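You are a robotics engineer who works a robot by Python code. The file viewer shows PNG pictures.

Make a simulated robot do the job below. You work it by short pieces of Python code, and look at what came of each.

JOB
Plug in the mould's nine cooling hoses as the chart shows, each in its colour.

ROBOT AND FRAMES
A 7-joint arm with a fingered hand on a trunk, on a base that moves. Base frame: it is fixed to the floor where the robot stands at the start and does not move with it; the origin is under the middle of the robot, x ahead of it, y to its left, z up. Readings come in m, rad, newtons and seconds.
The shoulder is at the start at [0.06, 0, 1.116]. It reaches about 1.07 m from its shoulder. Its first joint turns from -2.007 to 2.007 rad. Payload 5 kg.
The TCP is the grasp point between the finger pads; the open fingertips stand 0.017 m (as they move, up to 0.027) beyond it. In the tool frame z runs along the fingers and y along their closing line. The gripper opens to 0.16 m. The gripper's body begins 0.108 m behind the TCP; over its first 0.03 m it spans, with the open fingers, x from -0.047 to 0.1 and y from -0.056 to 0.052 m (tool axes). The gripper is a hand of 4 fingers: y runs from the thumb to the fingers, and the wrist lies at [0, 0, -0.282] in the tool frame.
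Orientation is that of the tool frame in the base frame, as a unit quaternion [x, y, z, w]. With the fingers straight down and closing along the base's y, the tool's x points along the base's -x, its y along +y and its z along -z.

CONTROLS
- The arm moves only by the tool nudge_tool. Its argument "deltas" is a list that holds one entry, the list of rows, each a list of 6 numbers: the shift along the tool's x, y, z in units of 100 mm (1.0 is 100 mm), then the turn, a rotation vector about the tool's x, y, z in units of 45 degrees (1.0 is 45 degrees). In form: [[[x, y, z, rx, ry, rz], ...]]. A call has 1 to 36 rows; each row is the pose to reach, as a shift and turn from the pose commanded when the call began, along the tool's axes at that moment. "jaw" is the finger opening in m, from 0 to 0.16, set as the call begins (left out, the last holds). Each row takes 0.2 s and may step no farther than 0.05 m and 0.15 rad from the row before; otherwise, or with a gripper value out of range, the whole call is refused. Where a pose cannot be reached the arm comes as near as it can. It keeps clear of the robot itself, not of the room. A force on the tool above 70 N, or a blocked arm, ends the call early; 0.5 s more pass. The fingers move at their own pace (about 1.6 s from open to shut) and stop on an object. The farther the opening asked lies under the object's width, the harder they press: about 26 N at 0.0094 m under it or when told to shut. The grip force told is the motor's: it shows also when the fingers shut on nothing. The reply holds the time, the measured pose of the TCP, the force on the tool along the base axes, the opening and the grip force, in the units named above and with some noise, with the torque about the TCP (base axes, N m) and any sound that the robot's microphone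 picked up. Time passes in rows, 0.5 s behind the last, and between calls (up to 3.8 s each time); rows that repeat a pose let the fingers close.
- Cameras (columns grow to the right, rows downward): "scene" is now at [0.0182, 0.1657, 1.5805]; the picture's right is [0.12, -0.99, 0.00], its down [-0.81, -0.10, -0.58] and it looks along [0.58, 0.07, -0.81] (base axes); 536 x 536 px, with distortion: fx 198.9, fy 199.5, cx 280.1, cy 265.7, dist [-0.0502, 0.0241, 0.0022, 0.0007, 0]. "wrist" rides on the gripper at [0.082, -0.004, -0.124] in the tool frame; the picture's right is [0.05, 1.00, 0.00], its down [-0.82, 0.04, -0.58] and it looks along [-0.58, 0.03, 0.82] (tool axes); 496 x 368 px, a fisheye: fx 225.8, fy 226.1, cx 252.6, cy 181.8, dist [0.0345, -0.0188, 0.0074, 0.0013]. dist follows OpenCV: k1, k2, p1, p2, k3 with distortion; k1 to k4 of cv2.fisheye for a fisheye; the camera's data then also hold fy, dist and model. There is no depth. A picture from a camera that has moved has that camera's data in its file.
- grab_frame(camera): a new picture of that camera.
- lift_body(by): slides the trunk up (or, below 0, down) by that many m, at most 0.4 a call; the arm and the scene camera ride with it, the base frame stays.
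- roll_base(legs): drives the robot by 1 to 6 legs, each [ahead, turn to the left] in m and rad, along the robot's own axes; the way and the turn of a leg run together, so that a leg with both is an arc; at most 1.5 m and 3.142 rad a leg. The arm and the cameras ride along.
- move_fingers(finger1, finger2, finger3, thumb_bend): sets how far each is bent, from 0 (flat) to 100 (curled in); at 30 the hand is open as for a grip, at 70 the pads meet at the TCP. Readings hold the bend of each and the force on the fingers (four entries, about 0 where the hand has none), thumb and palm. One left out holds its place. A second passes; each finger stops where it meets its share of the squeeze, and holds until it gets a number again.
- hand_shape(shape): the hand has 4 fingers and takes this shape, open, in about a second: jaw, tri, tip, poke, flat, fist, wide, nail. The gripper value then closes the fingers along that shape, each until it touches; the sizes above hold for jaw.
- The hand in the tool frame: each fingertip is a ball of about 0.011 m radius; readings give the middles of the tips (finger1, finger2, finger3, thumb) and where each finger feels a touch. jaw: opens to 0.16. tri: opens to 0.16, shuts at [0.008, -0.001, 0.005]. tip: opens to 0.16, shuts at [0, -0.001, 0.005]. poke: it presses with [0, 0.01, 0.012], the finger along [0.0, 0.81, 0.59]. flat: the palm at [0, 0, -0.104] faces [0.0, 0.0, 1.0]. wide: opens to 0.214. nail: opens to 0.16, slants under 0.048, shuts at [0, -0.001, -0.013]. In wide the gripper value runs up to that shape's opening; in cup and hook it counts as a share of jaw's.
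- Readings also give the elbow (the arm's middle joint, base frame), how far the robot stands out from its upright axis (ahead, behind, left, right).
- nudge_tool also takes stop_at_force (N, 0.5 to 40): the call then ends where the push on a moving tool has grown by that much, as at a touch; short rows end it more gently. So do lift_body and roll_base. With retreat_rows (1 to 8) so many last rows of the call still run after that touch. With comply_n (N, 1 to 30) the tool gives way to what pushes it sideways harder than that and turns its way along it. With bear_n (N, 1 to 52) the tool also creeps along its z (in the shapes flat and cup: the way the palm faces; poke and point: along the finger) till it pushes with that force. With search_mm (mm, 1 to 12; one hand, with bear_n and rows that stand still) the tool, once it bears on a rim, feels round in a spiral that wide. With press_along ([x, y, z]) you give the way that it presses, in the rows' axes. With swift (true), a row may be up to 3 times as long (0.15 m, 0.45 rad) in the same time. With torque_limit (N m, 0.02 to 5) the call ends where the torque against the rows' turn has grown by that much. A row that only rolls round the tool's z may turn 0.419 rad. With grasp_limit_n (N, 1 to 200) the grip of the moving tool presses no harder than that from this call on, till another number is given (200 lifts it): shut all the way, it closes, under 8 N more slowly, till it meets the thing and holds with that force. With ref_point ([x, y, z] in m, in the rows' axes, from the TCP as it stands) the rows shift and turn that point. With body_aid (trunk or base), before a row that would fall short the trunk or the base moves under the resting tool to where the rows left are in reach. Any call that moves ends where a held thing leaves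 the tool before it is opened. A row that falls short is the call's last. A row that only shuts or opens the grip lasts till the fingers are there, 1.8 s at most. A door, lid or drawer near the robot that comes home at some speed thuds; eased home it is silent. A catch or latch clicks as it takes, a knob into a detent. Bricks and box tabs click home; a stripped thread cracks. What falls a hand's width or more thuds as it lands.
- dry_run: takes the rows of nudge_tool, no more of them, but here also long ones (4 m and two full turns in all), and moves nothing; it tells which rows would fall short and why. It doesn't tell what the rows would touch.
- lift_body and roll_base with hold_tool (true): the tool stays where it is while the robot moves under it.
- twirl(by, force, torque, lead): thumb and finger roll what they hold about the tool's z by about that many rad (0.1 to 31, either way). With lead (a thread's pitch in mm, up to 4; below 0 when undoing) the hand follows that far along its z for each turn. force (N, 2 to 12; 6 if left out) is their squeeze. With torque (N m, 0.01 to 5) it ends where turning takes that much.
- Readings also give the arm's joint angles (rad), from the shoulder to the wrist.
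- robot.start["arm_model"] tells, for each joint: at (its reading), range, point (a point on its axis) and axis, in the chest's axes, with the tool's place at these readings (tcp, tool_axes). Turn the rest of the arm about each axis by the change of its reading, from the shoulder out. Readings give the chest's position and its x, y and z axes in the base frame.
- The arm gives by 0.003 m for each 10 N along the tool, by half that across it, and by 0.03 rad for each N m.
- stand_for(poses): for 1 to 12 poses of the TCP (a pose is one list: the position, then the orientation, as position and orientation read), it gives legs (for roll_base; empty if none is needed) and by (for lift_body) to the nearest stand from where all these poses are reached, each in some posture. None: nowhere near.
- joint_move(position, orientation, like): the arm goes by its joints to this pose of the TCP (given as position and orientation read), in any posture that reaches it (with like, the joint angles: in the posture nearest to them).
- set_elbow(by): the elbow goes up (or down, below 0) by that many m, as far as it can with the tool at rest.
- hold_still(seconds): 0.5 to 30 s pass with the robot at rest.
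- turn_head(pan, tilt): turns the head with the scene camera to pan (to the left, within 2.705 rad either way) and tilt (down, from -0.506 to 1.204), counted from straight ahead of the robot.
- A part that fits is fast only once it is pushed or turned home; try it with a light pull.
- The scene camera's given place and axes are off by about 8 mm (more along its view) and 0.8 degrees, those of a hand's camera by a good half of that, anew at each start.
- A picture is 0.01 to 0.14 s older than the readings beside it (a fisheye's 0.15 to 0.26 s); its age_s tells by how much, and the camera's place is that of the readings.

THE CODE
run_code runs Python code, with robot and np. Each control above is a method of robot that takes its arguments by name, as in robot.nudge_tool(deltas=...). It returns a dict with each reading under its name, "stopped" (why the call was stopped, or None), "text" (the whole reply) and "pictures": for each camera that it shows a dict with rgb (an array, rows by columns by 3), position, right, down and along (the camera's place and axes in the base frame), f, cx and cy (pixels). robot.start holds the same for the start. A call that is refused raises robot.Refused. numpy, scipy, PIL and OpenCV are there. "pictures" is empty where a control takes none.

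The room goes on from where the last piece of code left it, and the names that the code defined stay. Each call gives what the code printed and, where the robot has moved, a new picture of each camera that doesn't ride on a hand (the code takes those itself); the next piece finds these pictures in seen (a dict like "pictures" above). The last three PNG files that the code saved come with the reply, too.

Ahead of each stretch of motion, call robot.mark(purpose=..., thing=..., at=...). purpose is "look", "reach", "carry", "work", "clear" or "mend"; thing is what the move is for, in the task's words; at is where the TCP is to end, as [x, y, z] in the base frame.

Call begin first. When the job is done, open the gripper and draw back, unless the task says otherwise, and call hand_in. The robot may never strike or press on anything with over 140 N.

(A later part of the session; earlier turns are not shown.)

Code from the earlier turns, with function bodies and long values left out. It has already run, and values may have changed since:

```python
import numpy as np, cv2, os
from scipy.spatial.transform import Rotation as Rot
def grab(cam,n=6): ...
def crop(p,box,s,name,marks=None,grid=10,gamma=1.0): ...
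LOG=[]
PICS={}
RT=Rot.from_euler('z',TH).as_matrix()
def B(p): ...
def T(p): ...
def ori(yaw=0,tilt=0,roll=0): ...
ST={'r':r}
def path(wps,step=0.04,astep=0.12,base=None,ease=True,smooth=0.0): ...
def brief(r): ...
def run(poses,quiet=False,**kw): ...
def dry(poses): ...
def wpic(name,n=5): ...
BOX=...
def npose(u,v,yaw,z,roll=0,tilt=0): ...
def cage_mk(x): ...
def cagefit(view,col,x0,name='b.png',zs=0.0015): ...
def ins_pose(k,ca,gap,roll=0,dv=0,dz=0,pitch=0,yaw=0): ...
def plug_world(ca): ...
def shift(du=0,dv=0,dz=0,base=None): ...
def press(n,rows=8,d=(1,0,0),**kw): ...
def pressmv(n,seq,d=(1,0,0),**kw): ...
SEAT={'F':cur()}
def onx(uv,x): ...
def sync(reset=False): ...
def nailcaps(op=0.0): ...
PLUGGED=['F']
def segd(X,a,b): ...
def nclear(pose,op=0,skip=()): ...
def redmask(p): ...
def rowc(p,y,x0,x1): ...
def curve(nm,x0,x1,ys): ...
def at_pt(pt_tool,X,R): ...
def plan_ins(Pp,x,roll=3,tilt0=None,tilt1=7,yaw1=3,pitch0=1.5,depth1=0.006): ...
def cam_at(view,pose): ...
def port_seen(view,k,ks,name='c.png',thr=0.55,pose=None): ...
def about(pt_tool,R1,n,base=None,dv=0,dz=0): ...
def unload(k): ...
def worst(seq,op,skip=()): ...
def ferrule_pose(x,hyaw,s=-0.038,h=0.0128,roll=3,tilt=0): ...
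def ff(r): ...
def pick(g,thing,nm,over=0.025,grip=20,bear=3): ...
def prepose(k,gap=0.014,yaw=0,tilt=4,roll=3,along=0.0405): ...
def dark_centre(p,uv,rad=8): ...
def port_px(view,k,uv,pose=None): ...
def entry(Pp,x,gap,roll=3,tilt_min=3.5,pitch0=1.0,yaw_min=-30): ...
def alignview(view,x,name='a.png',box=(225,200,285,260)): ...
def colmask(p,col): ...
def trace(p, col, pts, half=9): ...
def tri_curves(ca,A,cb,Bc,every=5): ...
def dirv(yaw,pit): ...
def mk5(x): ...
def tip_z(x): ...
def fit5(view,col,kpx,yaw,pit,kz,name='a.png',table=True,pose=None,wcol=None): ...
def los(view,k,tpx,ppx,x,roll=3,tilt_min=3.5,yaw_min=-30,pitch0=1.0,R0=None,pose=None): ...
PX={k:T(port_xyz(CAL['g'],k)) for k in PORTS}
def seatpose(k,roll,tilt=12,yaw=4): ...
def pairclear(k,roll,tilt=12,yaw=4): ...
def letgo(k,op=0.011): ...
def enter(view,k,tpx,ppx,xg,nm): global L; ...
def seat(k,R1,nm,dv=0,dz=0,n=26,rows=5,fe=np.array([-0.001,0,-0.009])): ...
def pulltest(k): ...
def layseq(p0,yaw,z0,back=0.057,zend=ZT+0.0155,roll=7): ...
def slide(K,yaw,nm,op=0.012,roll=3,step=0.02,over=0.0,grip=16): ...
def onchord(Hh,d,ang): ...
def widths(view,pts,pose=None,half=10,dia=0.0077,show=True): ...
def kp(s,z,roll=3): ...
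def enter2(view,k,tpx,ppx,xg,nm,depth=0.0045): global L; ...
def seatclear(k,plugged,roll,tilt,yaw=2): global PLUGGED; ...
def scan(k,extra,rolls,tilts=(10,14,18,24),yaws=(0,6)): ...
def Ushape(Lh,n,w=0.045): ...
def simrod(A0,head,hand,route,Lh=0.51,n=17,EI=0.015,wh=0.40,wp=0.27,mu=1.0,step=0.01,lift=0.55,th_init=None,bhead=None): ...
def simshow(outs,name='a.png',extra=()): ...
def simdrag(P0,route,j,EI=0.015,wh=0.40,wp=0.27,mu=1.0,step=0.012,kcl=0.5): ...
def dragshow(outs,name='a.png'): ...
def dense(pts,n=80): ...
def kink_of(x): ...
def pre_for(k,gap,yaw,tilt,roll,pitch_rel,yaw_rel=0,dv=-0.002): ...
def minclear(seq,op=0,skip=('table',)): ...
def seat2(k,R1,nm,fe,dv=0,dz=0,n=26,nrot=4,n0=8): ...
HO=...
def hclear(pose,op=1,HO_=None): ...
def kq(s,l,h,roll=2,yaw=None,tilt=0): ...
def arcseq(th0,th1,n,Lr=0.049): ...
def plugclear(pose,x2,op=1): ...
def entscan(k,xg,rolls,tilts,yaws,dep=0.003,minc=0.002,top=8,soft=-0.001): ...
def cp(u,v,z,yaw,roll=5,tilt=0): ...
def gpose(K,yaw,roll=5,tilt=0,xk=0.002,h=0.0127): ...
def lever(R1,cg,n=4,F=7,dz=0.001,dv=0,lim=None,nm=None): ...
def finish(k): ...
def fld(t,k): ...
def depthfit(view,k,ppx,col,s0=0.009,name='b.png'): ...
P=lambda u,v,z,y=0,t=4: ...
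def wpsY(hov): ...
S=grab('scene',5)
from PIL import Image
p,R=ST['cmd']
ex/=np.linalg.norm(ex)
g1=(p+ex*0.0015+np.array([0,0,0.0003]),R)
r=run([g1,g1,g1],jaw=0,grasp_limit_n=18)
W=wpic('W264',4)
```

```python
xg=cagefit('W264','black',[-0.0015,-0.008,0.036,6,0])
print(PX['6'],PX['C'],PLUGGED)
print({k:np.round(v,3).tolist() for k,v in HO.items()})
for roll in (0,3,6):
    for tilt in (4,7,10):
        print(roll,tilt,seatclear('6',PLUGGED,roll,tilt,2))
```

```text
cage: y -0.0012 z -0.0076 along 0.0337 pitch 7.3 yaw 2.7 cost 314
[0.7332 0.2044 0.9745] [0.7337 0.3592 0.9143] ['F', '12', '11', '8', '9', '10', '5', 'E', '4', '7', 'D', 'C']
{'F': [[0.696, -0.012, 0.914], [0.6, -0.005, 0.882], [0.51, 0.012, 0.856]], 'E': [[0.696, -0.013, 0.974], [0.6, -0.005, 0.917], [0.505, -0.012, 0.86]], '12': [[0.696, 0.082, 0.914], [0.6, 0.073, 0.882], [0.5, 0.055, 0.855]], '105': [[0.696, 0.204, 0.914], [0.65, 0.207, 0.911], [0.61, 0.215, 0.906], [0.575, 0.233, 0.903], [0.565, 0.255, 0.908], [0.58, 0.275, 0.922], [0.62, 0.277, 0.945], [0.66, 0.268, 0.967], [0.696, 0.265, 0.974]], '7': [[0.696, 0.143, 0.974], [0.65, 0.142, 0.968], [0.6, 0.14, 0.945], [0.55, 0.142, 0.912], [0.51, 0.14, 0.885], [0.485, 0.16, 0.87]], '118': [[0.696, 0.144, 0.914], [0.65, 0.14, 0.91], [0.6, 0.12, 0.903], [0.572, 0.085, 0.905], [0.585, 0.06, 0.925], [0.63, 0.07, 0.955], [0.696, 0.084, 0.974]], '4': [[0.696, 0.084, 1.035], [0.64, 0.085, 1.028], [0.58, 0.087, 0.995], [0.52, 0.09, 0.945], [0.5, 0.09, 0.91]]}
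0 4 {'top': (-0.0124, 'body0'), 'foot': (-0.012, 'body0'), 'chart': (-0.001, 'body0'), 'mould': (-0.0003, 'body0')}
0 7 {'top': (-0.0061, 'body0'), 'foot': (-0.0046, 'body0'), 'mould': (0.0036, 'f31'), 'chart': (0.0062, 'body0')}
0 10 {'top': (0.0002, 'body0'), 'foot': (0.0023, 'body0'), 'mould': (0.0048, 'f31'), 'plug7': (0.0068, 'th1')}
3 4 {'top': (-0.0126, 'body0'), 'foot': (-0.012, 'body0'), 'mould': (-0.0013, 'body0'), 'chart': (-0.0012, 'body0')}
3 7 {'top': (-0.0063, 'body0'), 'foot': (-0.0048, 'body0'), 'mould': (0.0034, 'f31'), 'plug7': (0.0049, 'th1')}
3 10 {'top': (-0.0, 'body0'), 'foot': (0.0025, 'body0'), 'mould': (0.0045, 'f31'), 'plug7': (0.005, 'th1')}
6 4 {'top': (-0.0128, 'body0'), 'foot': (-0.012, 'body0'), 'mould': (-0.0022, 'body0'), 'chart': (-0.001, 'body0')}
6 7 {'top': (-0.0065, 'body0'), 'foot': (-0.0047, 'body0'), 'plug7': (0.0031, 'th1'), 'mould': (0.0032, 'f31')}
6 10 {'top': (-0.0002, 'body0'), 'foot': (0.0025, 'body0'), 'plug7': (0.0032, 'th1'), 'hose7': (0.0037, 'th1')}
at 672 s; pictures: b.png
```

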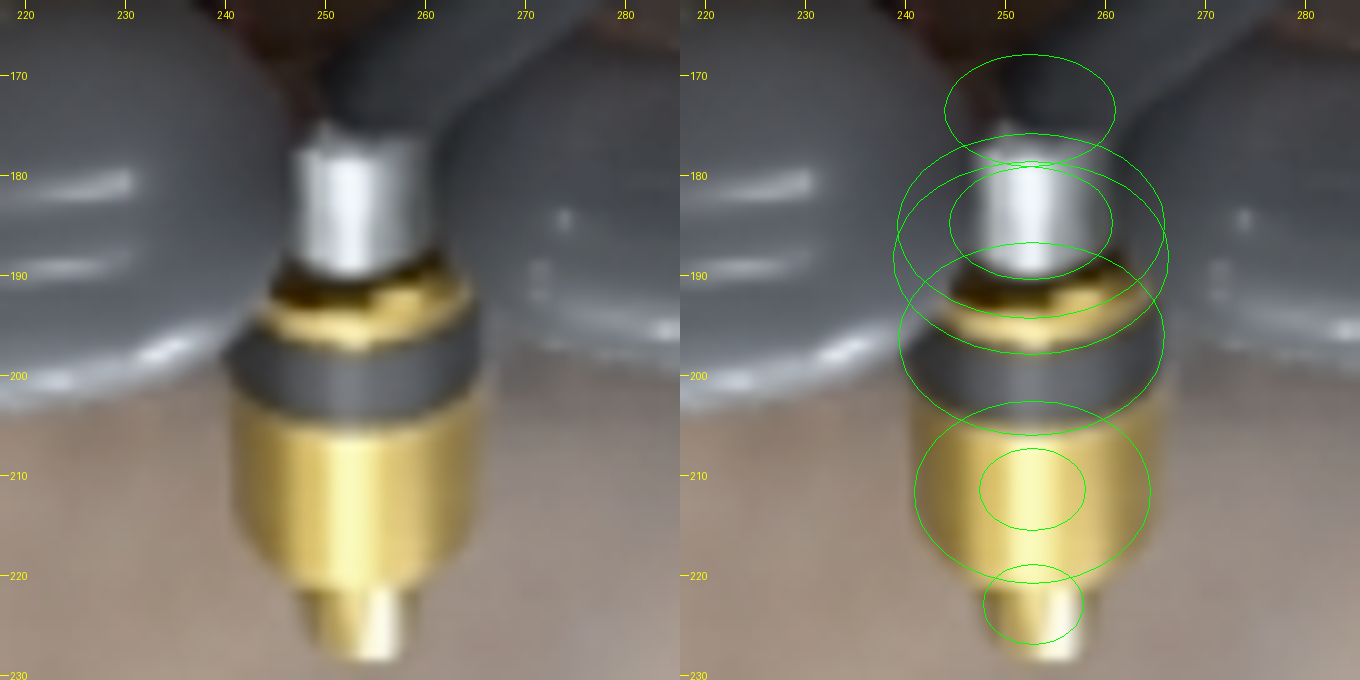

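```python
def ypr(R):
    R0=np.array([[-1,0,0],[0,1,0],[0,0,-1.]])
    M=RT.T@R@R0.T
    z,x,y=Rot.from_matrix(M).as_euler('ZXY',degrees=True); return np.round([z,-y,x],1)
for k,s in SEAT.items(): print(k,np.round(T(s[0])-PX[k],4),'yaw,tilt,roll',ypr(s[1]))
print(BOX)
xg6=[-0.0013,-0.008,0.0355,7,2]
entscan('6',xg6,(0,3),(6,8,10,12),(-4,-2,0,2,4))
```

```text
F [-0.0435  0.0013 -0.0115] yaw,tilt,roll [0.6 5.4 2.7]
12 [-0.0398 -0.0028 -0.0091] yaw,tilt,roll [3.1 7.5 3.2]
11 [-0.0409  0.0011 -0.0107] yaw,tilt,roll [ 1.7 11.   2.2]
8 [-0.036   0.0001 -0.0082] yaw,tilt,roll [ 4.1 13.2  2.9]
9 [-0.0356 -0.0022 -0.0096] yaw,tilt,roll [3.1 7.9 3.1]
10 [-0.0406 -0.0005 -0.0034] yaw,tilt,roll [2.8 6.4 2.9]
5 [-0.0352  0.0005 -0.0055] yaw,tilt,roll [ 2.4 12.1  2.9]
E [-0.0366 -0.0015 -0.0079] yaw,tilt,roll [ 9.  16.1 16.3]
4 [-0.0366  0.0006 -0.0019] yaw,tilt,roll [ 4.9 10.2  3.1]
7 [-0.0353 -0.0039 -0.0036] yaw,tilt,roll [  2.9  10.  -28. ]
D [-0.0361 -0.0008 -0.0033] yaw,tilt,roll [ 7.1  9.5 17.3]
{'table': ([0.32, -0.63, 0.8], [0.92, 0.57, 0.8495]), 'mould': ([np.float64(0.7350853546092486), 0.054, 0.85], [0.9, 0.294, 1.085]), 'top': ([np.float64(0.7250853546092486), 0.025, 1.085], [0.9, 0.324, 1.108]), 'bot': ([np.float64(0.7230853546092486), 0.025, 0.85], [0.9, 0.324, 0.872]), 'red': ([np.float64(0.7350853546092486), -0.036, 0.85], [0.785, 0.014, 1.097]), 'blue': ([np.float64(0.7350853546092486), 0.334, 0.85], [0.785, 0.384, 1.097]), 'foot': ([0.724, -0.04, 1.115], [0.92, 0.39, 1.125]), 'chart': ([0.735, -0.04, 1.115], [0.92, 0.39, 1.39])}
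(np.float64(1.0), 0, 8, -2, [1.0, 0.0, 0.02], {'top': (0.0047, 'body0'), 'mould': (0.0056, 'f31'), 'foot': (0.0064, 'body0'), 'hose7': (0.007, 'th1')})
(np.float64(1.1), 3, 8, -2, [1.0, -0.0, 0.02], {'top': (0.0049, 'body0'), 'hose7': (0.0051, 'th1'), 'mould': (0.0054, 'f31'), 'foot': (0.0063, 'body0')})
(np.float64(2.2), 0, 8, -4, [1.0, -0.03, 0.02], {'mould': (0.0026, 'f31'), 'top': (0.0034, 'body0'), 'foot': (0.0052, 'body0'), 'hose5': (0.0075, 'f21')})
(np.float64(2.2), 0, 8, 0, [1.0, 0.03, 0.02], {'hose7': (0.0056, 'th1'), 'top': (0.0059, 'body0'), 'foot': (0.0076, 'body0'), 'mould': (0.0087, 'f31')})
(np.float64(2.2), 3, 8, 0, [1.0, 0.03, 0.02], {'hose7': (0.0037, 'th1'), 'top': (0.0059, 'body0'), 'foot': (0.0072, 'body0'), 'plug7': (0.0078, 'th1')})
(np.float64(2.3), 3, 8, -4, [1.0, -0.04, 0.02], {'mould': (0.0024, 'f31'), 'top': (0.0038, 'body0'), 'foot': (0.0053, 'body0'), 'hose7': (0.0067, 'th1')})
(np.float64(3.0), 0, 10, -2, [1.0, 0.0, 0.05], {'hose7': (0.006, 'th1'), 'mould': (0.0061, 'f31'), 'hose5': (0.0079, 'f21'), 'top': (0.0088, 'body0')})
(np.float64(3.1), 3, 10, -2, [1.0, -0.0, 0.05], {'hose7': (0.0042, 'th1'), 'mould': (0.0059, 'f31'), 'top': (0.009, 'body0'), 'hose5': (0.0095, 'f21')})
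at 672 s; pictures: none, as the robot has not moved
```

```python
Pq=lambda u,v,z,y,t,ro:(B([u,v,z]),ori(y,t,ro))
pre=pre_for('6',0.018,-1,9,0,7,2)
print(T(pre[0]))
wps=[Pq(0.650,0.456,0.872,100,5,3),Pq(0.645,0.445,0.925,62,6,3),Pq(0.652,0.41,0.972,22,8,2),Pq(0.660,0.34,1.003,2,9,1),Pq(0.663,0.26,1.005,-1,9,0),Pq(0.665,0.208,0.992,-1,9,0),pre]
seq=path(wps,step=0.02,astep=0.12,smooth=2.5)
print(len(seq)); 
for s in seq[::2]+[seq[-1]]: print(np.round(T(s[0]),3),ypr(s[1]),hclear(s,0,{k:v for k,v in HO.items()}), 'chord %.3f'%np.linalg.norm(T(s[0])-[0.688,0.359,0.914]))
print(dry(seq)['text'])
```

```text
[0.665  0.203  0.9648]
26
[0.651 0.457 0.857] [101.7   5.    3. ] {'blue': (0.0206, 'cam0'), 'foot': (0.0267, 'wrist0'), 'chart': (0.0345, 'wrist0')} chord 0.120
[0.649 0.454 0.883] [92.3  5.2  2.9] {'foot': (0.0294, 'wrist0'), 'chart': (0.0355, 'wrist0'), 'blue': (0.0371, 'cam0')} chord 0.107
[0.647 0.45  0.902] [78.6  5.6  2.9] {'foot': (0.0336, 'wrist0'), 'blue': (0.0396, 'th2'), 'chart': (0.0398, 'wrist0')} chord 0.100
[0.645 0.446 0.921] [64.9  5.9  3. ] {'blue': (0.0295, 'th2'), 'foot': (0.0392, 'wrist0'), 'chart': (0.0467, 'wrist0')} chord 0.097
[0.647 0.436 0.938] [51.2  6.5  2.6] {'blue': (0.0273, 'th2'), 'foot': (0.0284, 'body0'), 'chart': (0.0373, 'body0')} chord 0.090
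[0.649 0.424 0.954] [37.6  7.1  2.2] {'foot': (0.0227, 'body0'), 'blue': (0.033, 'body0'), 'chart': (0.0336, 'body0')} chord 0.085
[0.652 0.411 0.97 ] [24.   7.9  2. ] {'foot': (0.0273, 'body0'), 'blue': (0.0366, 'body0'), 'chart': (0.0383, 'body0')} chord 0.084
[0.656 0.379 0.986] [13.   8.4  1.5] {'foot': (0.0296, 'body0'), 'top': (0.0344, 'body0'), 'chart': (0.0406, 'body0')} chord 0.081
[0.66  0.342 1.001] [3.2 8.9 1. ] {'foot': (0.0332, 'body0'), 'top': (0.0377, 'body0'), 'chart': (0.0441, 'body0')} chord 0.093
[0.661 0.303 1.004] [0.6 9.  0.5] {'foot': (0.0335, 'body0'), 'h105': (0.0364, 'th1'), 'blue': (0.0382, 'f31')} chord 0.109
[0.663 0.264 1.004] [-0.8  9.   0.1] {'blue': (0.0303, 'f30'), 'top': (0.0304, 'f32'), 'foot': (0.032, 'body0')} chord 0.134
[0.664 0.225 0.996] [-1.  9.  0.] {'blue': (0.0286, 'f30'), 'h105': (0.029, 'f21'), 'top': (0.0298, 'f32')} chord 0.159
[0.665 0.204 0.972] [-1.  9.  0.] {'h7': (0.0141, 'th1'), 'h105': (0.0184, 'f21'), 'plug5': (0.0237, 'f31')} chord 0.167
[0.665 0.203 0.965] [-1.  9.  0.] {'h7': (0.0093, 'th1'), 'h105': (0.0156, 'f21'), 'plug5': (0.0194, 'f31')} chord 0.166
every row is in reach
fingertips at the last pose, as now bent (base frame): [[0.464, 0.538, 0.964], [0.527, 0.458, 0.977], [0.522, 0.555, 0.969], [0.538, 0.429, 0.979]]
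at 672 s; pictures: scene
```

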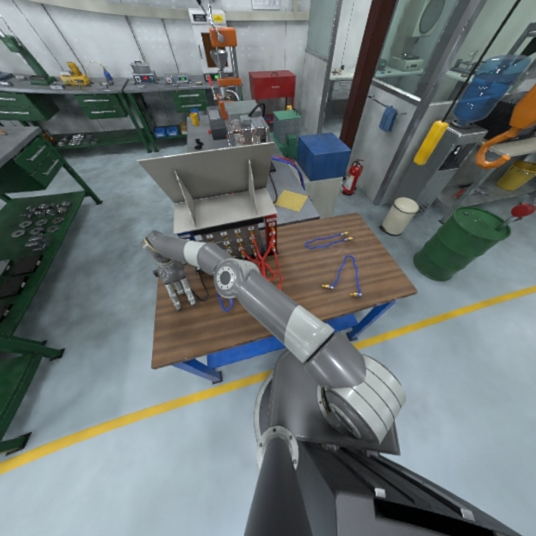

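```python
robot.mark(purpose='carry',thing='black hose, plug to port 6',at=[float(x) for x in pre[0]])
r=run(seq,grasp_limit_n=14); ff(r)
W=wpic('W265',5)
Image.fromarray(W['rgb']).resize((992,736),Image.LANCZOS).save('c.png')
crop(W,(205,160,305,270),8,'a.png',grid=10,gamma=0.55)
xg=cagefit('W265','black',[-0.0015,-0.008,0.035,7,2])
```

```text
t 678.0 uvz [0.6655 0.2041 0.9654] F(uvz) [-0.7  0.5 -0.4] Tq [ 0.04  0.02 -0.02] gap 0.0043 grip 6.5 stop None
   q [-0.23, 0.922, 0.84, 1.552, -1.216, 1.094, -0.874] elbow [ 0.378 -0.05   1.425] chest z 1.2102
   >> touch: [-, [-0.004, 0.0057, -0.0083], -, [-0.0029, -0.0087, -0.0096]]
   >> joints allow a turn about the tool's z of: [5.585, -2.094]
   >> stops so far: 1, the hardest at 97 N
   [-0.6583  0.4967 -0.4   ] ['finger forces: [0.0, 11.1, 0.0, 0.1, 10.3, 0.1]'] ['touch: [-, [-0.004, 0.0057, -0.0083], -, [-0.0029, -0.0087, -0.0096]]'] []
cage: y 0.0021 z -0.0090 along 0.0315 pitch 4.3 yaw -2.2 cost 478
at 678 s; pictures: scene, c.png, a.png, b.png
```

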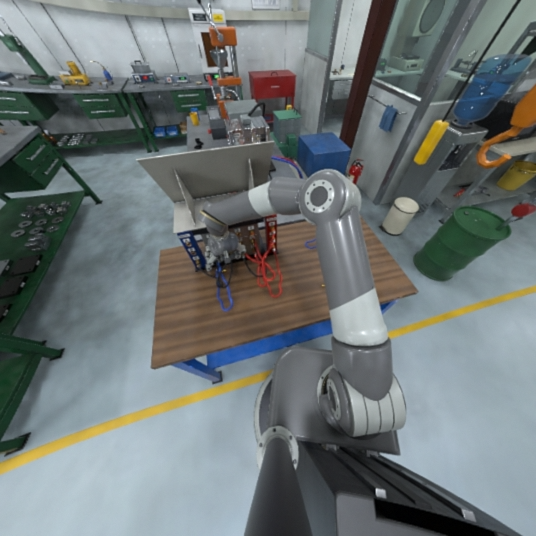

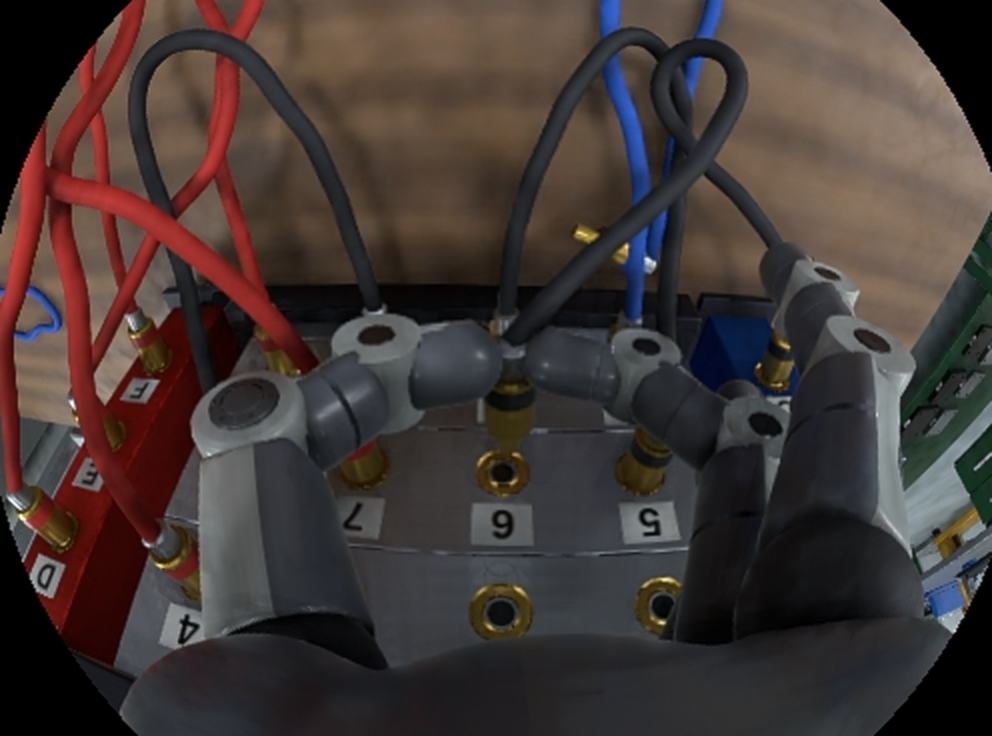

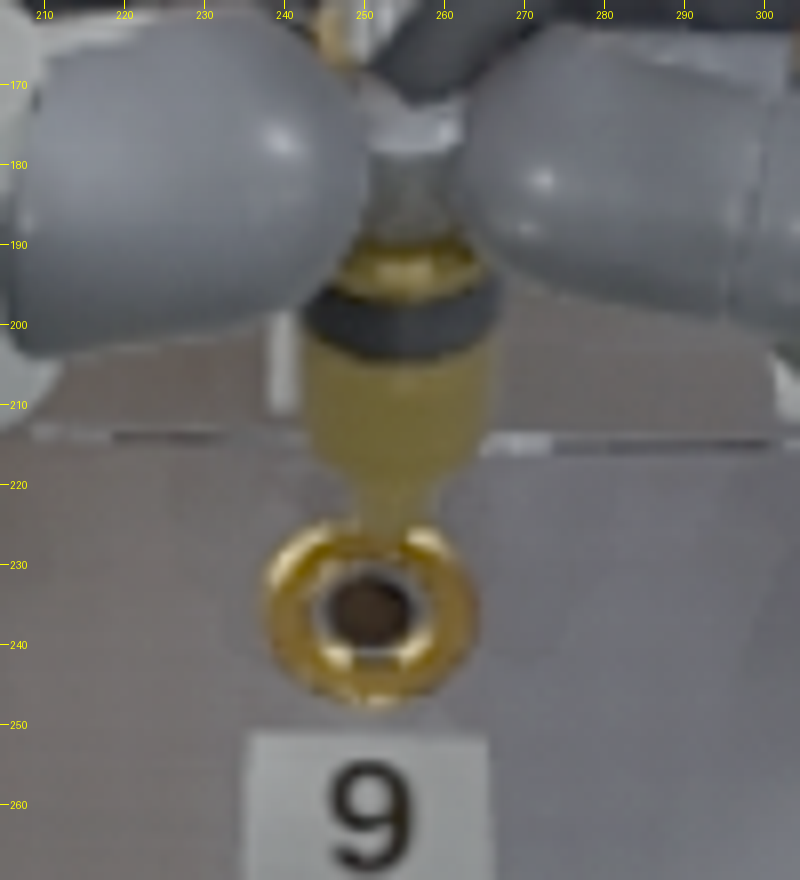

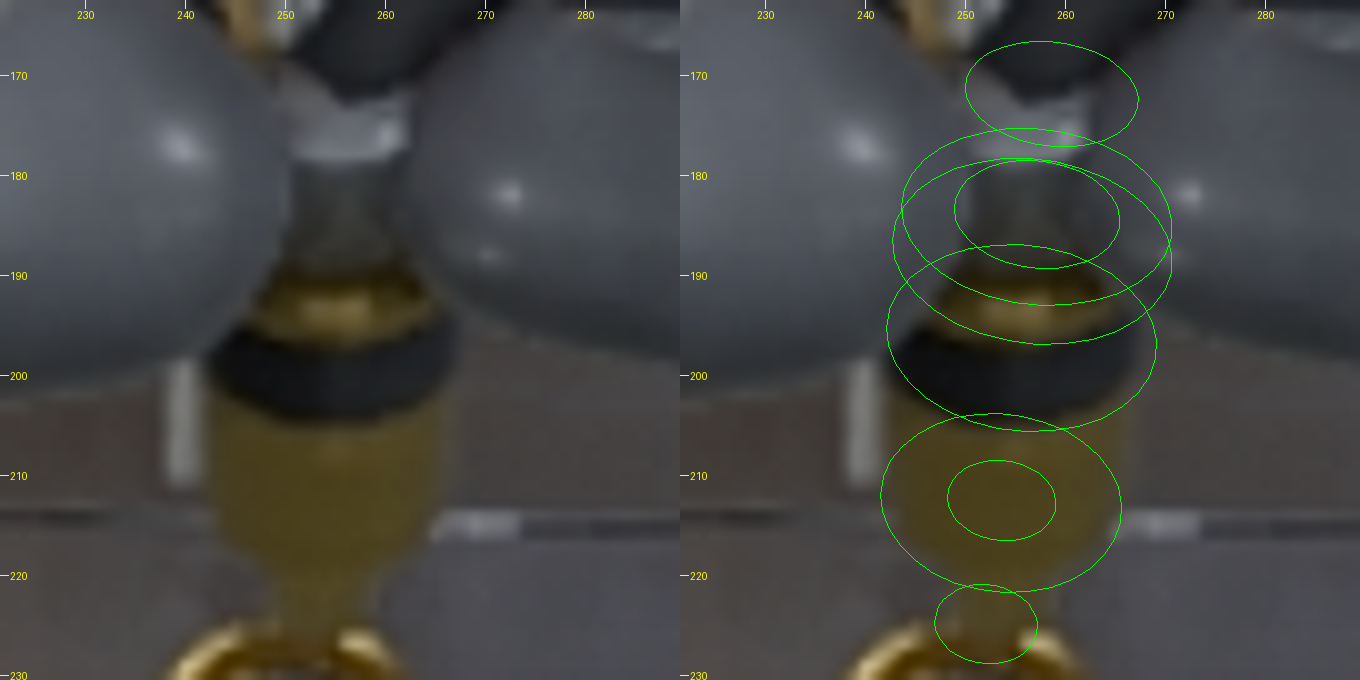

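```python
xg=cagefit('W265','x',[-0.0005,-0.0065,0.035,12,0])
crop(PICS['W265'],(230,205,280,255),16,'a.png',grid=2,gamma=0.5)
L=los('W265','6',(253.8,222.8),(250.8,236.2),xg,R0=ori(0,9.5,0))
print(nclear(L['at'](-0.005),0))
```

```text
cage: y 0.0002 z -0.0052 along 0.0352 pitch 4.5 yaw 1.4 cost 99
port [0.7332 0.202  0.9725] tip now [0.7126 0.204  0.9728] ray [ 0.82  0.04 -0.57]
{'hose7': (0.0036, 'th1'), 'plug7': (0.0125, 'th1'), 'hose5': (0.0133, 'f21'), 'plug5': (0.0149, 'f31')}
at 678 s; pictures: b.png, a.png
```

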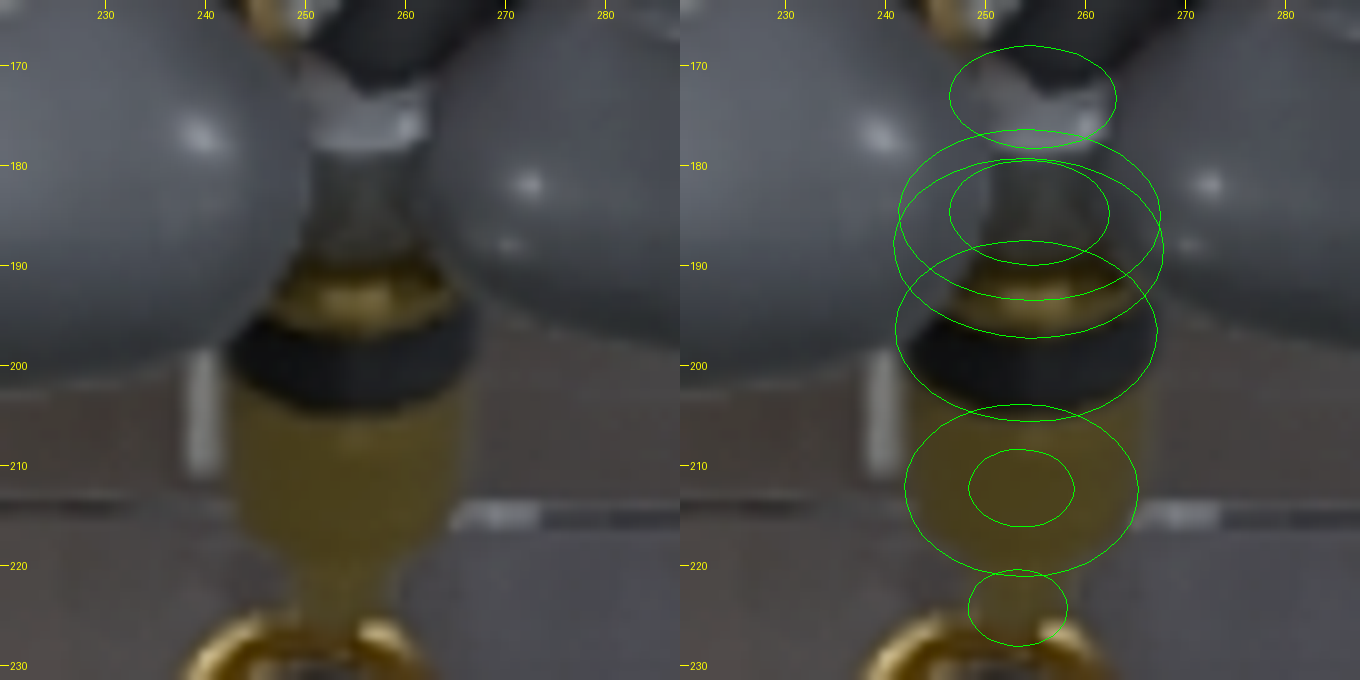

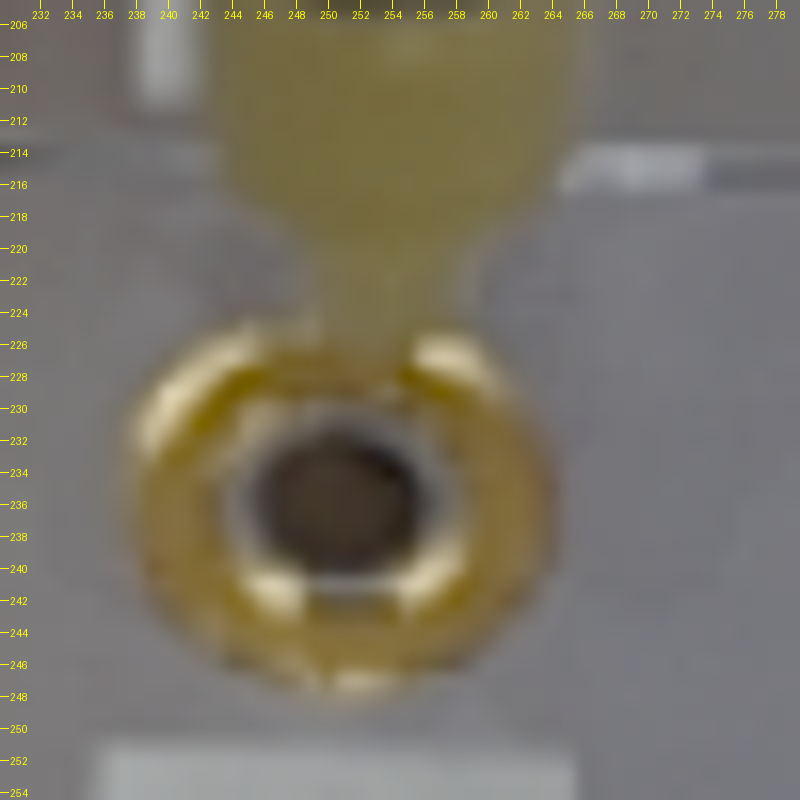

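```python
xg=np.array([0.0,-0.006,0.035,7,1.4])
L=los('W265','6',(253.8,223.0),(250.8,236.2),xg,R0=ori(-1,9,0))
g=L['at'](-0.005); print(nclear(g,0))
robot.mark(purpose='carry',thing='black hose, plug into port 6',at=[float(x) for x in L['at'](0.0006,0.004)[0]])
r=run(path([g],step=0.008),stop_at_force=8); ff(r)
W=wpic('W266',5); crop(W,(230,200,280,250),16,'a.png',grid=2,gamma=0.5)
```

```text
port [0.7332 0.202  0.9725] tip now [0.7132 0.204  0.9726] ray [ 0.82  0.02 -0.58]
{'hose7': (0.0047, 'th1'), 'hose5': (0.0128, 'f21'), 'plug7': (0.0141, 'th1'), 'mould': (0.0149, 'f31')}
t 679.1 uvz [0.6811 0.2007 0.9678] F(uvz) [ 0.2 -0.1 -0.7] Tq [ 0.02  0.06 -0.05] gap 0.0045 grip 6.7 stop None
   q [-0.239, 0.941, 0.831, 1.496, -1.211, 1.121, -0.923] elbow [ 0.385 -0.046  1.418] chest z 1.2101
   >> touch: [-, [-0.0038, 0.0054, -0.0077], -, [-0.0021, -0.0079, -0.0093]]
   >> joints allow a turn about the tool's z of: [5.411, -2.094]
   >> stops so far: 1, the hardest at 97 N
   [ 0.1841 -0.0781 -0.7   ] ['finger forces: [0.1, 5.5, 0.0, 0.0, 5.5, 0.0]'] ['touch: [-, [-0.0038, 0.0054, -0.0077], -, [-0.0021, -0.0079, -0.0093]]'] []
at 679 s; pictures: scene, a.png
```

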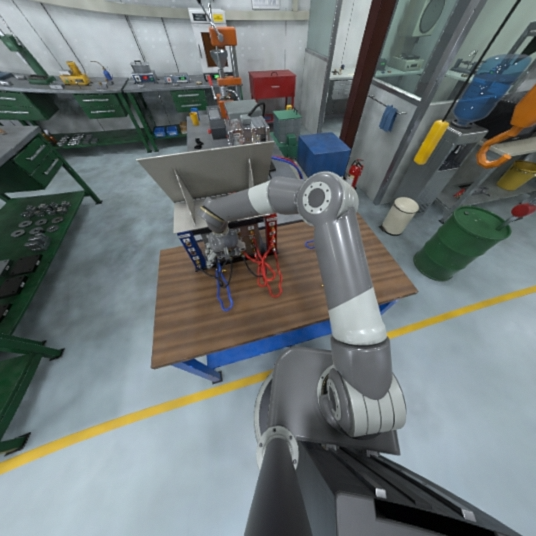

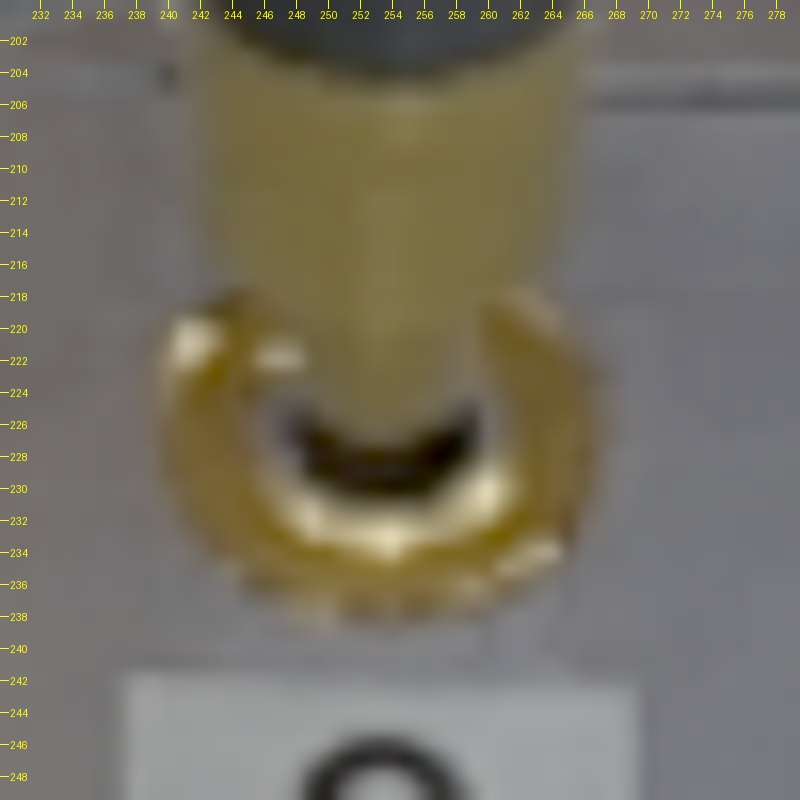

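```python
e=enter2('W266','6',(253.4,222.8),(253.4,226.7),xg,'W267',0.004)
```

```text
port [0.7332 0.2016 0.9762] tip now [0.7281 0.2015 0.9759] ray [ 0.82  0.02 -0.58]
{'hose7': (0.0048, 'th1'), 'mould': (0.0053, 'f31'), 'top': (0.0057, 'body0'), 'foot': (0.0073, 'body0')}
t 680.6 uvz [0.6884 0.2009 0.9668] F(uvz) [-7.4  0.4 -0.1] Tq [-0.02 -0.05 -0.04] gap 0.0045 grip 12.9 stop None
   q [-0.25, 0.953, 0.826, 1.466, -1.21, 1.133, -0.942] elbow [ 0.386 -0.046  1.412] chest z 1.2099
   >> touch: [-, [-0.0034, 0.0056, -0.0076], -, [-0.0044, -0.0074, -0.0089]]
   >> joints allow a turn about the tool's z of: [5.411, -2.094]
   >> stops so far: 1, the hardest at 97 N
   [-7.4204  0.4339 -0.1   ] ['finger forces: [0.1, 7.5, 0.1, 0.0, 8.2, 0.0]'] ['touch: [-, [-0.0034, 0.0056, -0.0076], -, [-0.0044, -0.0074, -0.0089]]'] []
tip [ 0.0033 -0.0002 -0.0018]
at 681 s; pictures: scene, a.png
```

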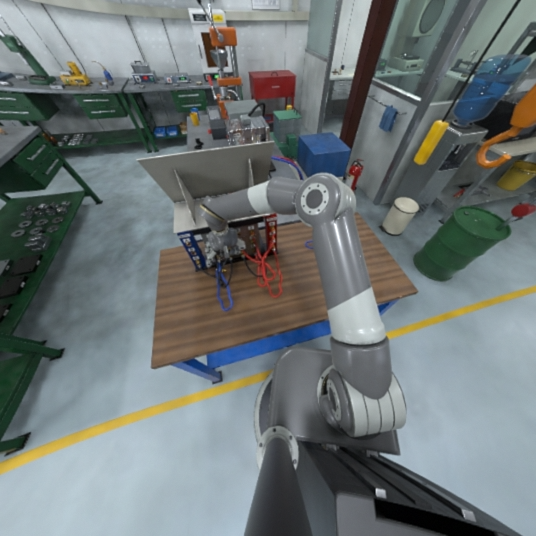

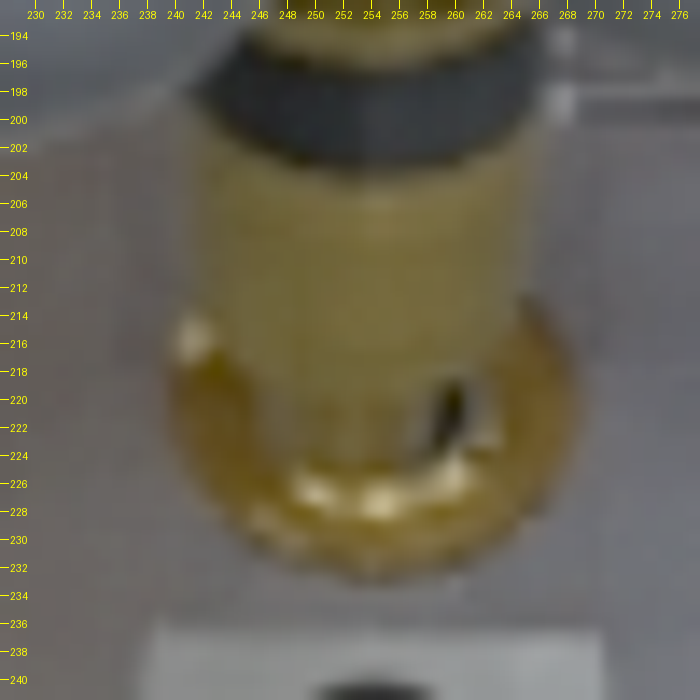

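```python
robot.mark(purpose='work',thing='push the black plug home in port 6',at=[float(x) for x in shift(0.009,0,0.002)[0]])
r=lever(ori(1.5,11,0),np.array([0,0,-0.006]),F=6,dz=-0.001,dv=0.001,lim=8)
W=wpic('W268',4); crop(W,(225,165,285,240),11,'a.png',grid=5,gamma=0.5)
```

```text
cage off [-0.0444 -0.0007 -0.0022]
{'top': (0.0017, 'body0'), 'mould': (0.0027, 'f31'), 'foot': (0.0036, 'body0'), 'plug7': (0.0059, 'th1')}
   (ended 0.0031 m, 0.004 rad off the last row)
t 681.9 uvz [0.6882 0.2008 0.9675] F(uvz) [-6.7 -1.3 -1. ] Tq [ 0.03 -0.02 -0.08] gap 0.0042 grip 9.1 stop None
   q [-0.237, 0.935, 0.829, 1.51, -1.229, 1.077, -0.925] elbow [ 0.381 -0.05   1.42 ] chest z 1.2099
   >> touch: [-, [-0.0028, 0.0051, -0.0071], -, [-0.0055, -0.0096, -0.0084]]
   >> joints allow a turn about the tool's z of: [5.411, -2.094]
   >> stops so far: 1, the hardest at 97 N
   [-6.7317 -1.2708 -1.    ] ['finger forces: [0.0, 7.4, 0.0, 0.0, 10.0, 0.0]'] ['touch: [-, [-0.0028, 0.0051, -0.0071], -, [-0.0055, -0.0096, -0.0084]]'] []
tcp [-0.045  -0.0009 -0.0087] cage [-0.0462 -0.0009 -0.0028]
at 682 s; pictures: scene, a.png
```

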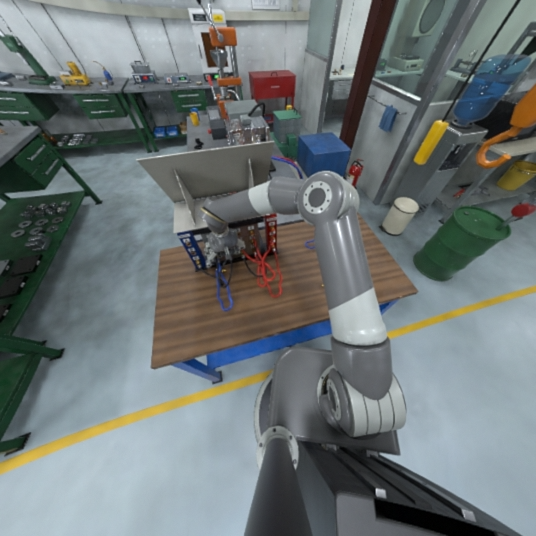

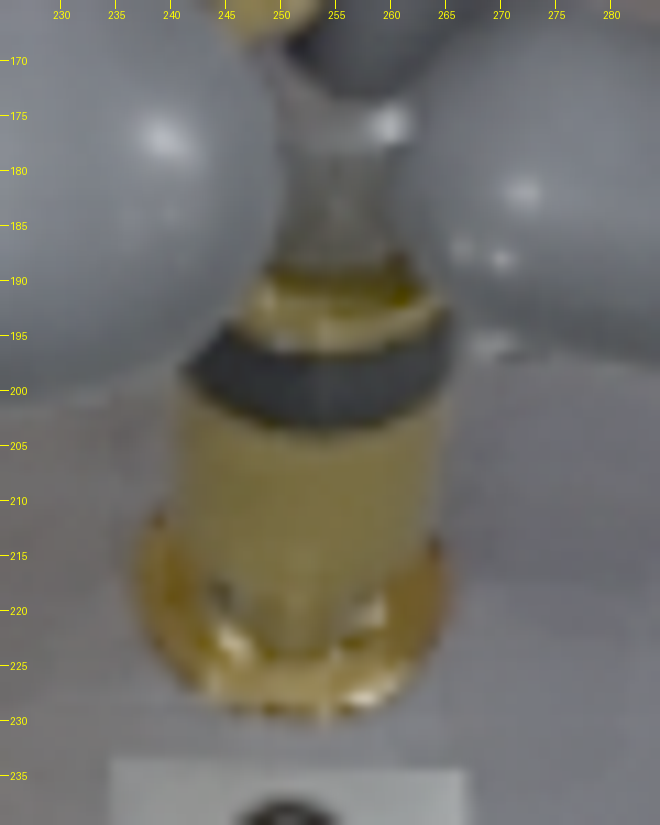

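```python
W=wpic('W269',10); crop(W,(232,200,272,236),22,'a.png',grid=2,gamma=0.6)
xg2=cagefit('W269','x',[-0.0005,-0.0065,0.035,10,0])
for t in LOG[-400:]:
    if 'heard' in t and 'snap' in t:
        print([l for l in t.split('\n') if l.startswith(('time','force','heard','position'))])
```

```text
cage: y 0.0007 z -0.0051 along 0.0341 pitch -0.7 yaw -2.0 cost 160
['time: 115.5', 'position: [0.6377, 0.2594, 0.9028]', 'force: [-17.2, -8.5, 0.7]', 'heard: snap']
['time: 153.2', 'position: [0.6063, 0.3452, 0.9052]', 'force: [-21.8, -12.6, 2.4]', 'heard: snap']
['time: 170.2', 'position: [0.5803, 0.404, 0.9036]', 'force: [-18.1, -9.1, 0.7]', 'heard: snap']
['time: 251.8', 'position: [0.6086, 0.3494, 0.9663]', 'force: [-23.1, -8.6, 2.9]', 'heard: snap']
['time: 297.4', 'position: [0.5398, 0.5143, 0.9047]', 'force: [-22.4, -12.4, 1.6]', 'heard: snap']
['time: 332.0', 'position: [0.5579, 0.4583, 0.9109]', 'force: [-21.5, -14.1, -1.9]', 'heard: snap']
['time: 427.0', 'position: [0.5391, 0.5169, 0.969]', 'force: [-23.8, -13.4, -0.2]', 'heard: snap']
['time: 469.0', 'position: [0.6451, 0.2595, 0.9666]', 'force: [-17.1, -6.6, -1.5]', 'heard: snap']
['time: 507.1', 'position: [0.6079, 0.3496, 1.0327]', 'force: [-18.1, -11.1, -3.6]', 'heard: snap']
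['time: 540.7', 'position: [0.5875, 0.4016, 0.9709]', 'force: [-17.9, -11.1, -0.6]', 'heard: snap']
['time: 596.5', 'position: [0.6453, 0.2604, 1.0313]', 'force: [-16.2, -8.1, -5.7]', 'heard: snap']
at 682 s; pictures: a.png, b.png
```

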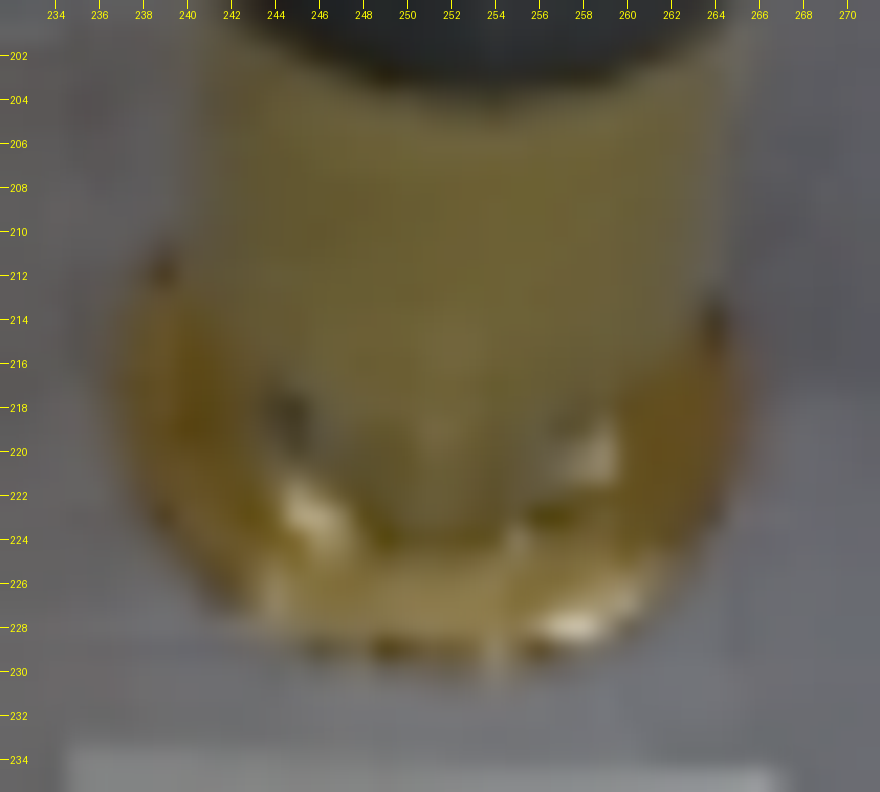

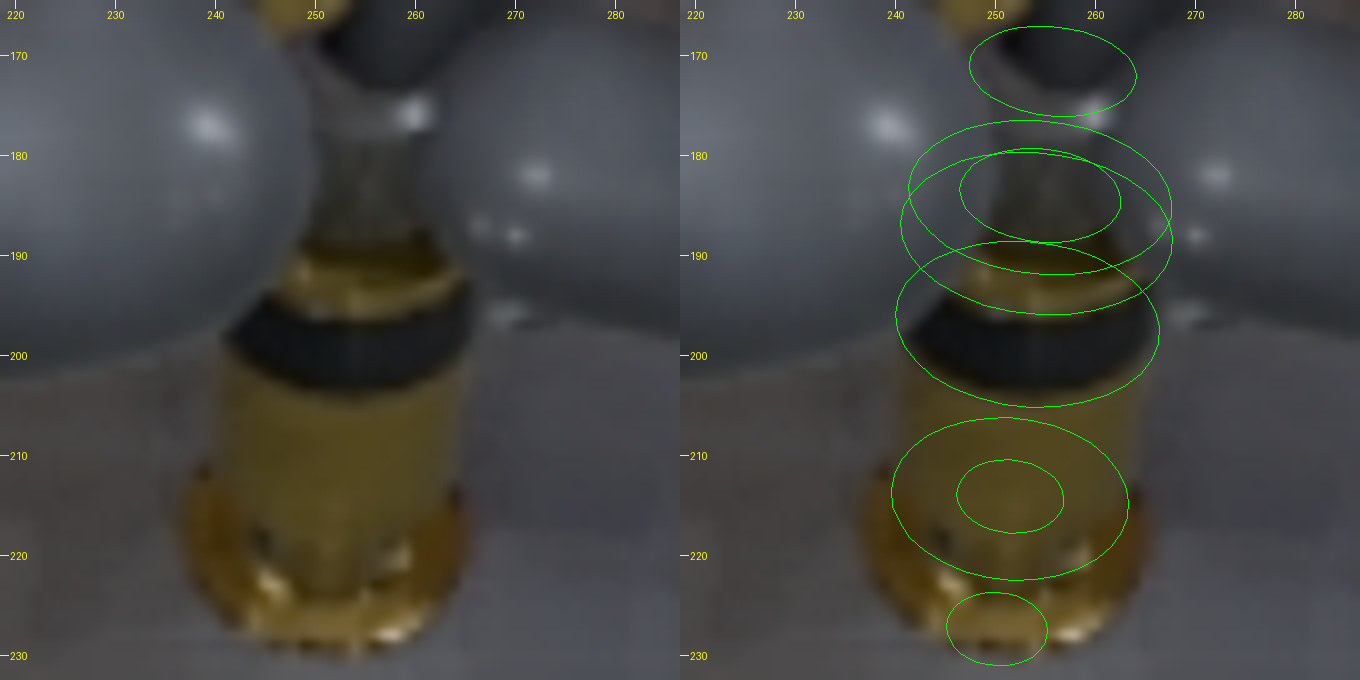

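```python
r=pressmv(8,[shift(0,-0.0003,-0.0008),shift(0,-0.0006,-0.0016),shift(0,-0.0006,-0.0016),shift(0,-0.0006,-0.0016)],grasp_limit_n=12); ff(r)
W=wpic('W270',6); crop(W,(232,195,272,236),20,'a.png',grid=2,gamma=0.6)
```

```text
(ended 0.0020 m, 0.003 rad off the last row)
t 683.0 uvz [0.688  0.2017 0.9672] F(uvz) [-7.5  0.2 -0.8] Tq [ 0.02 -0.05 -0.02] gap 0.0039 grip 11.7 stop None
   q [-0.237, 0.937, 0.827, 1.51, -1.229, 1.073, -0.925] elbow [ 0.386 -0.049  1.417] chest z 1.2099
   >> touch: [-, [-0.0038, 0.005, -0.007], -, [-0.0048, -0.0088, -0.0092]]
   >> joints allow a turn about the tool's z of: [5.411, -2.094]
   >> stops so far: 1, the hardest at 97 N
   [-7.6184  0.7352 -1.9   ] ['finger forces: [0.0, 9.5, 0.0, 0.0, 11.2, 0.0]'] ['touch: [-, [-0.0038, 0.005, -0.007], -, [-0.0048, -0.0088, -0.0092]]'] []
at 683 s; pictures: scene, a.png
```

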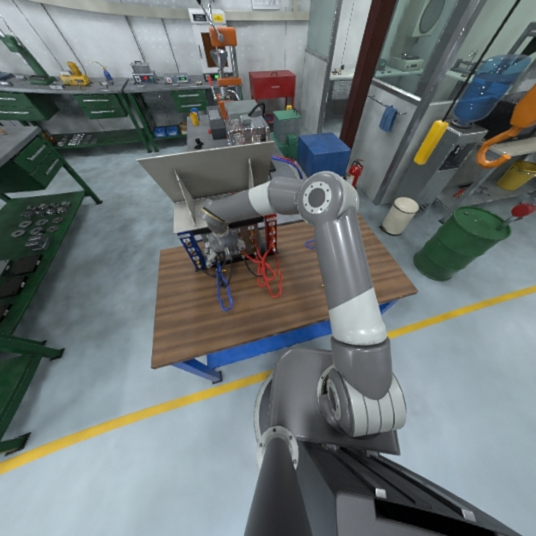

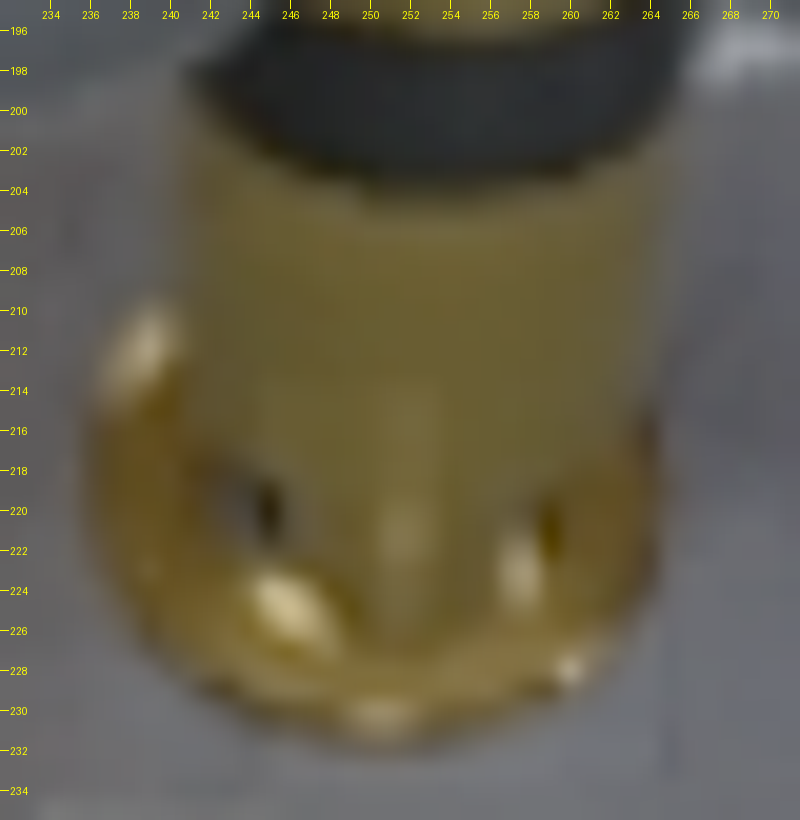

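```python
robot.mark(purpose='mend',thing='black plug, centre it on port 6',at=[float(x) for x in shift(-0.002,-0.001,-0.002)[0]])
r=run([shift(-0.003,0,0),shift(-0.0055,-0.0003,-0.0003),shift(-0.006,-0.0008,-0.0015)],grasp_limit_n=14); ff(r)
W=wpic('W271',6); crop(W,(232,195,272,240),18,'a.png',grid=2,gamma=0.6)
```

```text
t 683.8 uvz [0.6843 0.2017 0.9662] F(uvz) [-1.1  1.1 -0.4] Tq [-0.02  0.01 -0.01] gap 0.0045 grip 5.9 stop None
   q [-0.234, 0.93, 0.827, 1.527, -1.23, 1.063, -0.913] elbow [ 0.384 -0.051  1.42 ] chest z 1.2113
   >> touch: [-, [-0.003, 0.0058, -0.0075], -, [-0.003, -0.0085, -0.0099]]
   >> joints allow a turn about the tool's z of: [5.411, -2.094]
   >> stops so far: 1, the hardest at 97 N
   [-1.1463  1.1384 -0.4   ] ['finger forces: [0.0, 6.2, 0.1, 0.0, 5.4, 0.1]'] ['touch: [-, [-0.003, 0.0058, -0.0075], -, [-0.003, -0.0085, -0.0099]]'] []
at 684 s; pictures: scene, a.png
```

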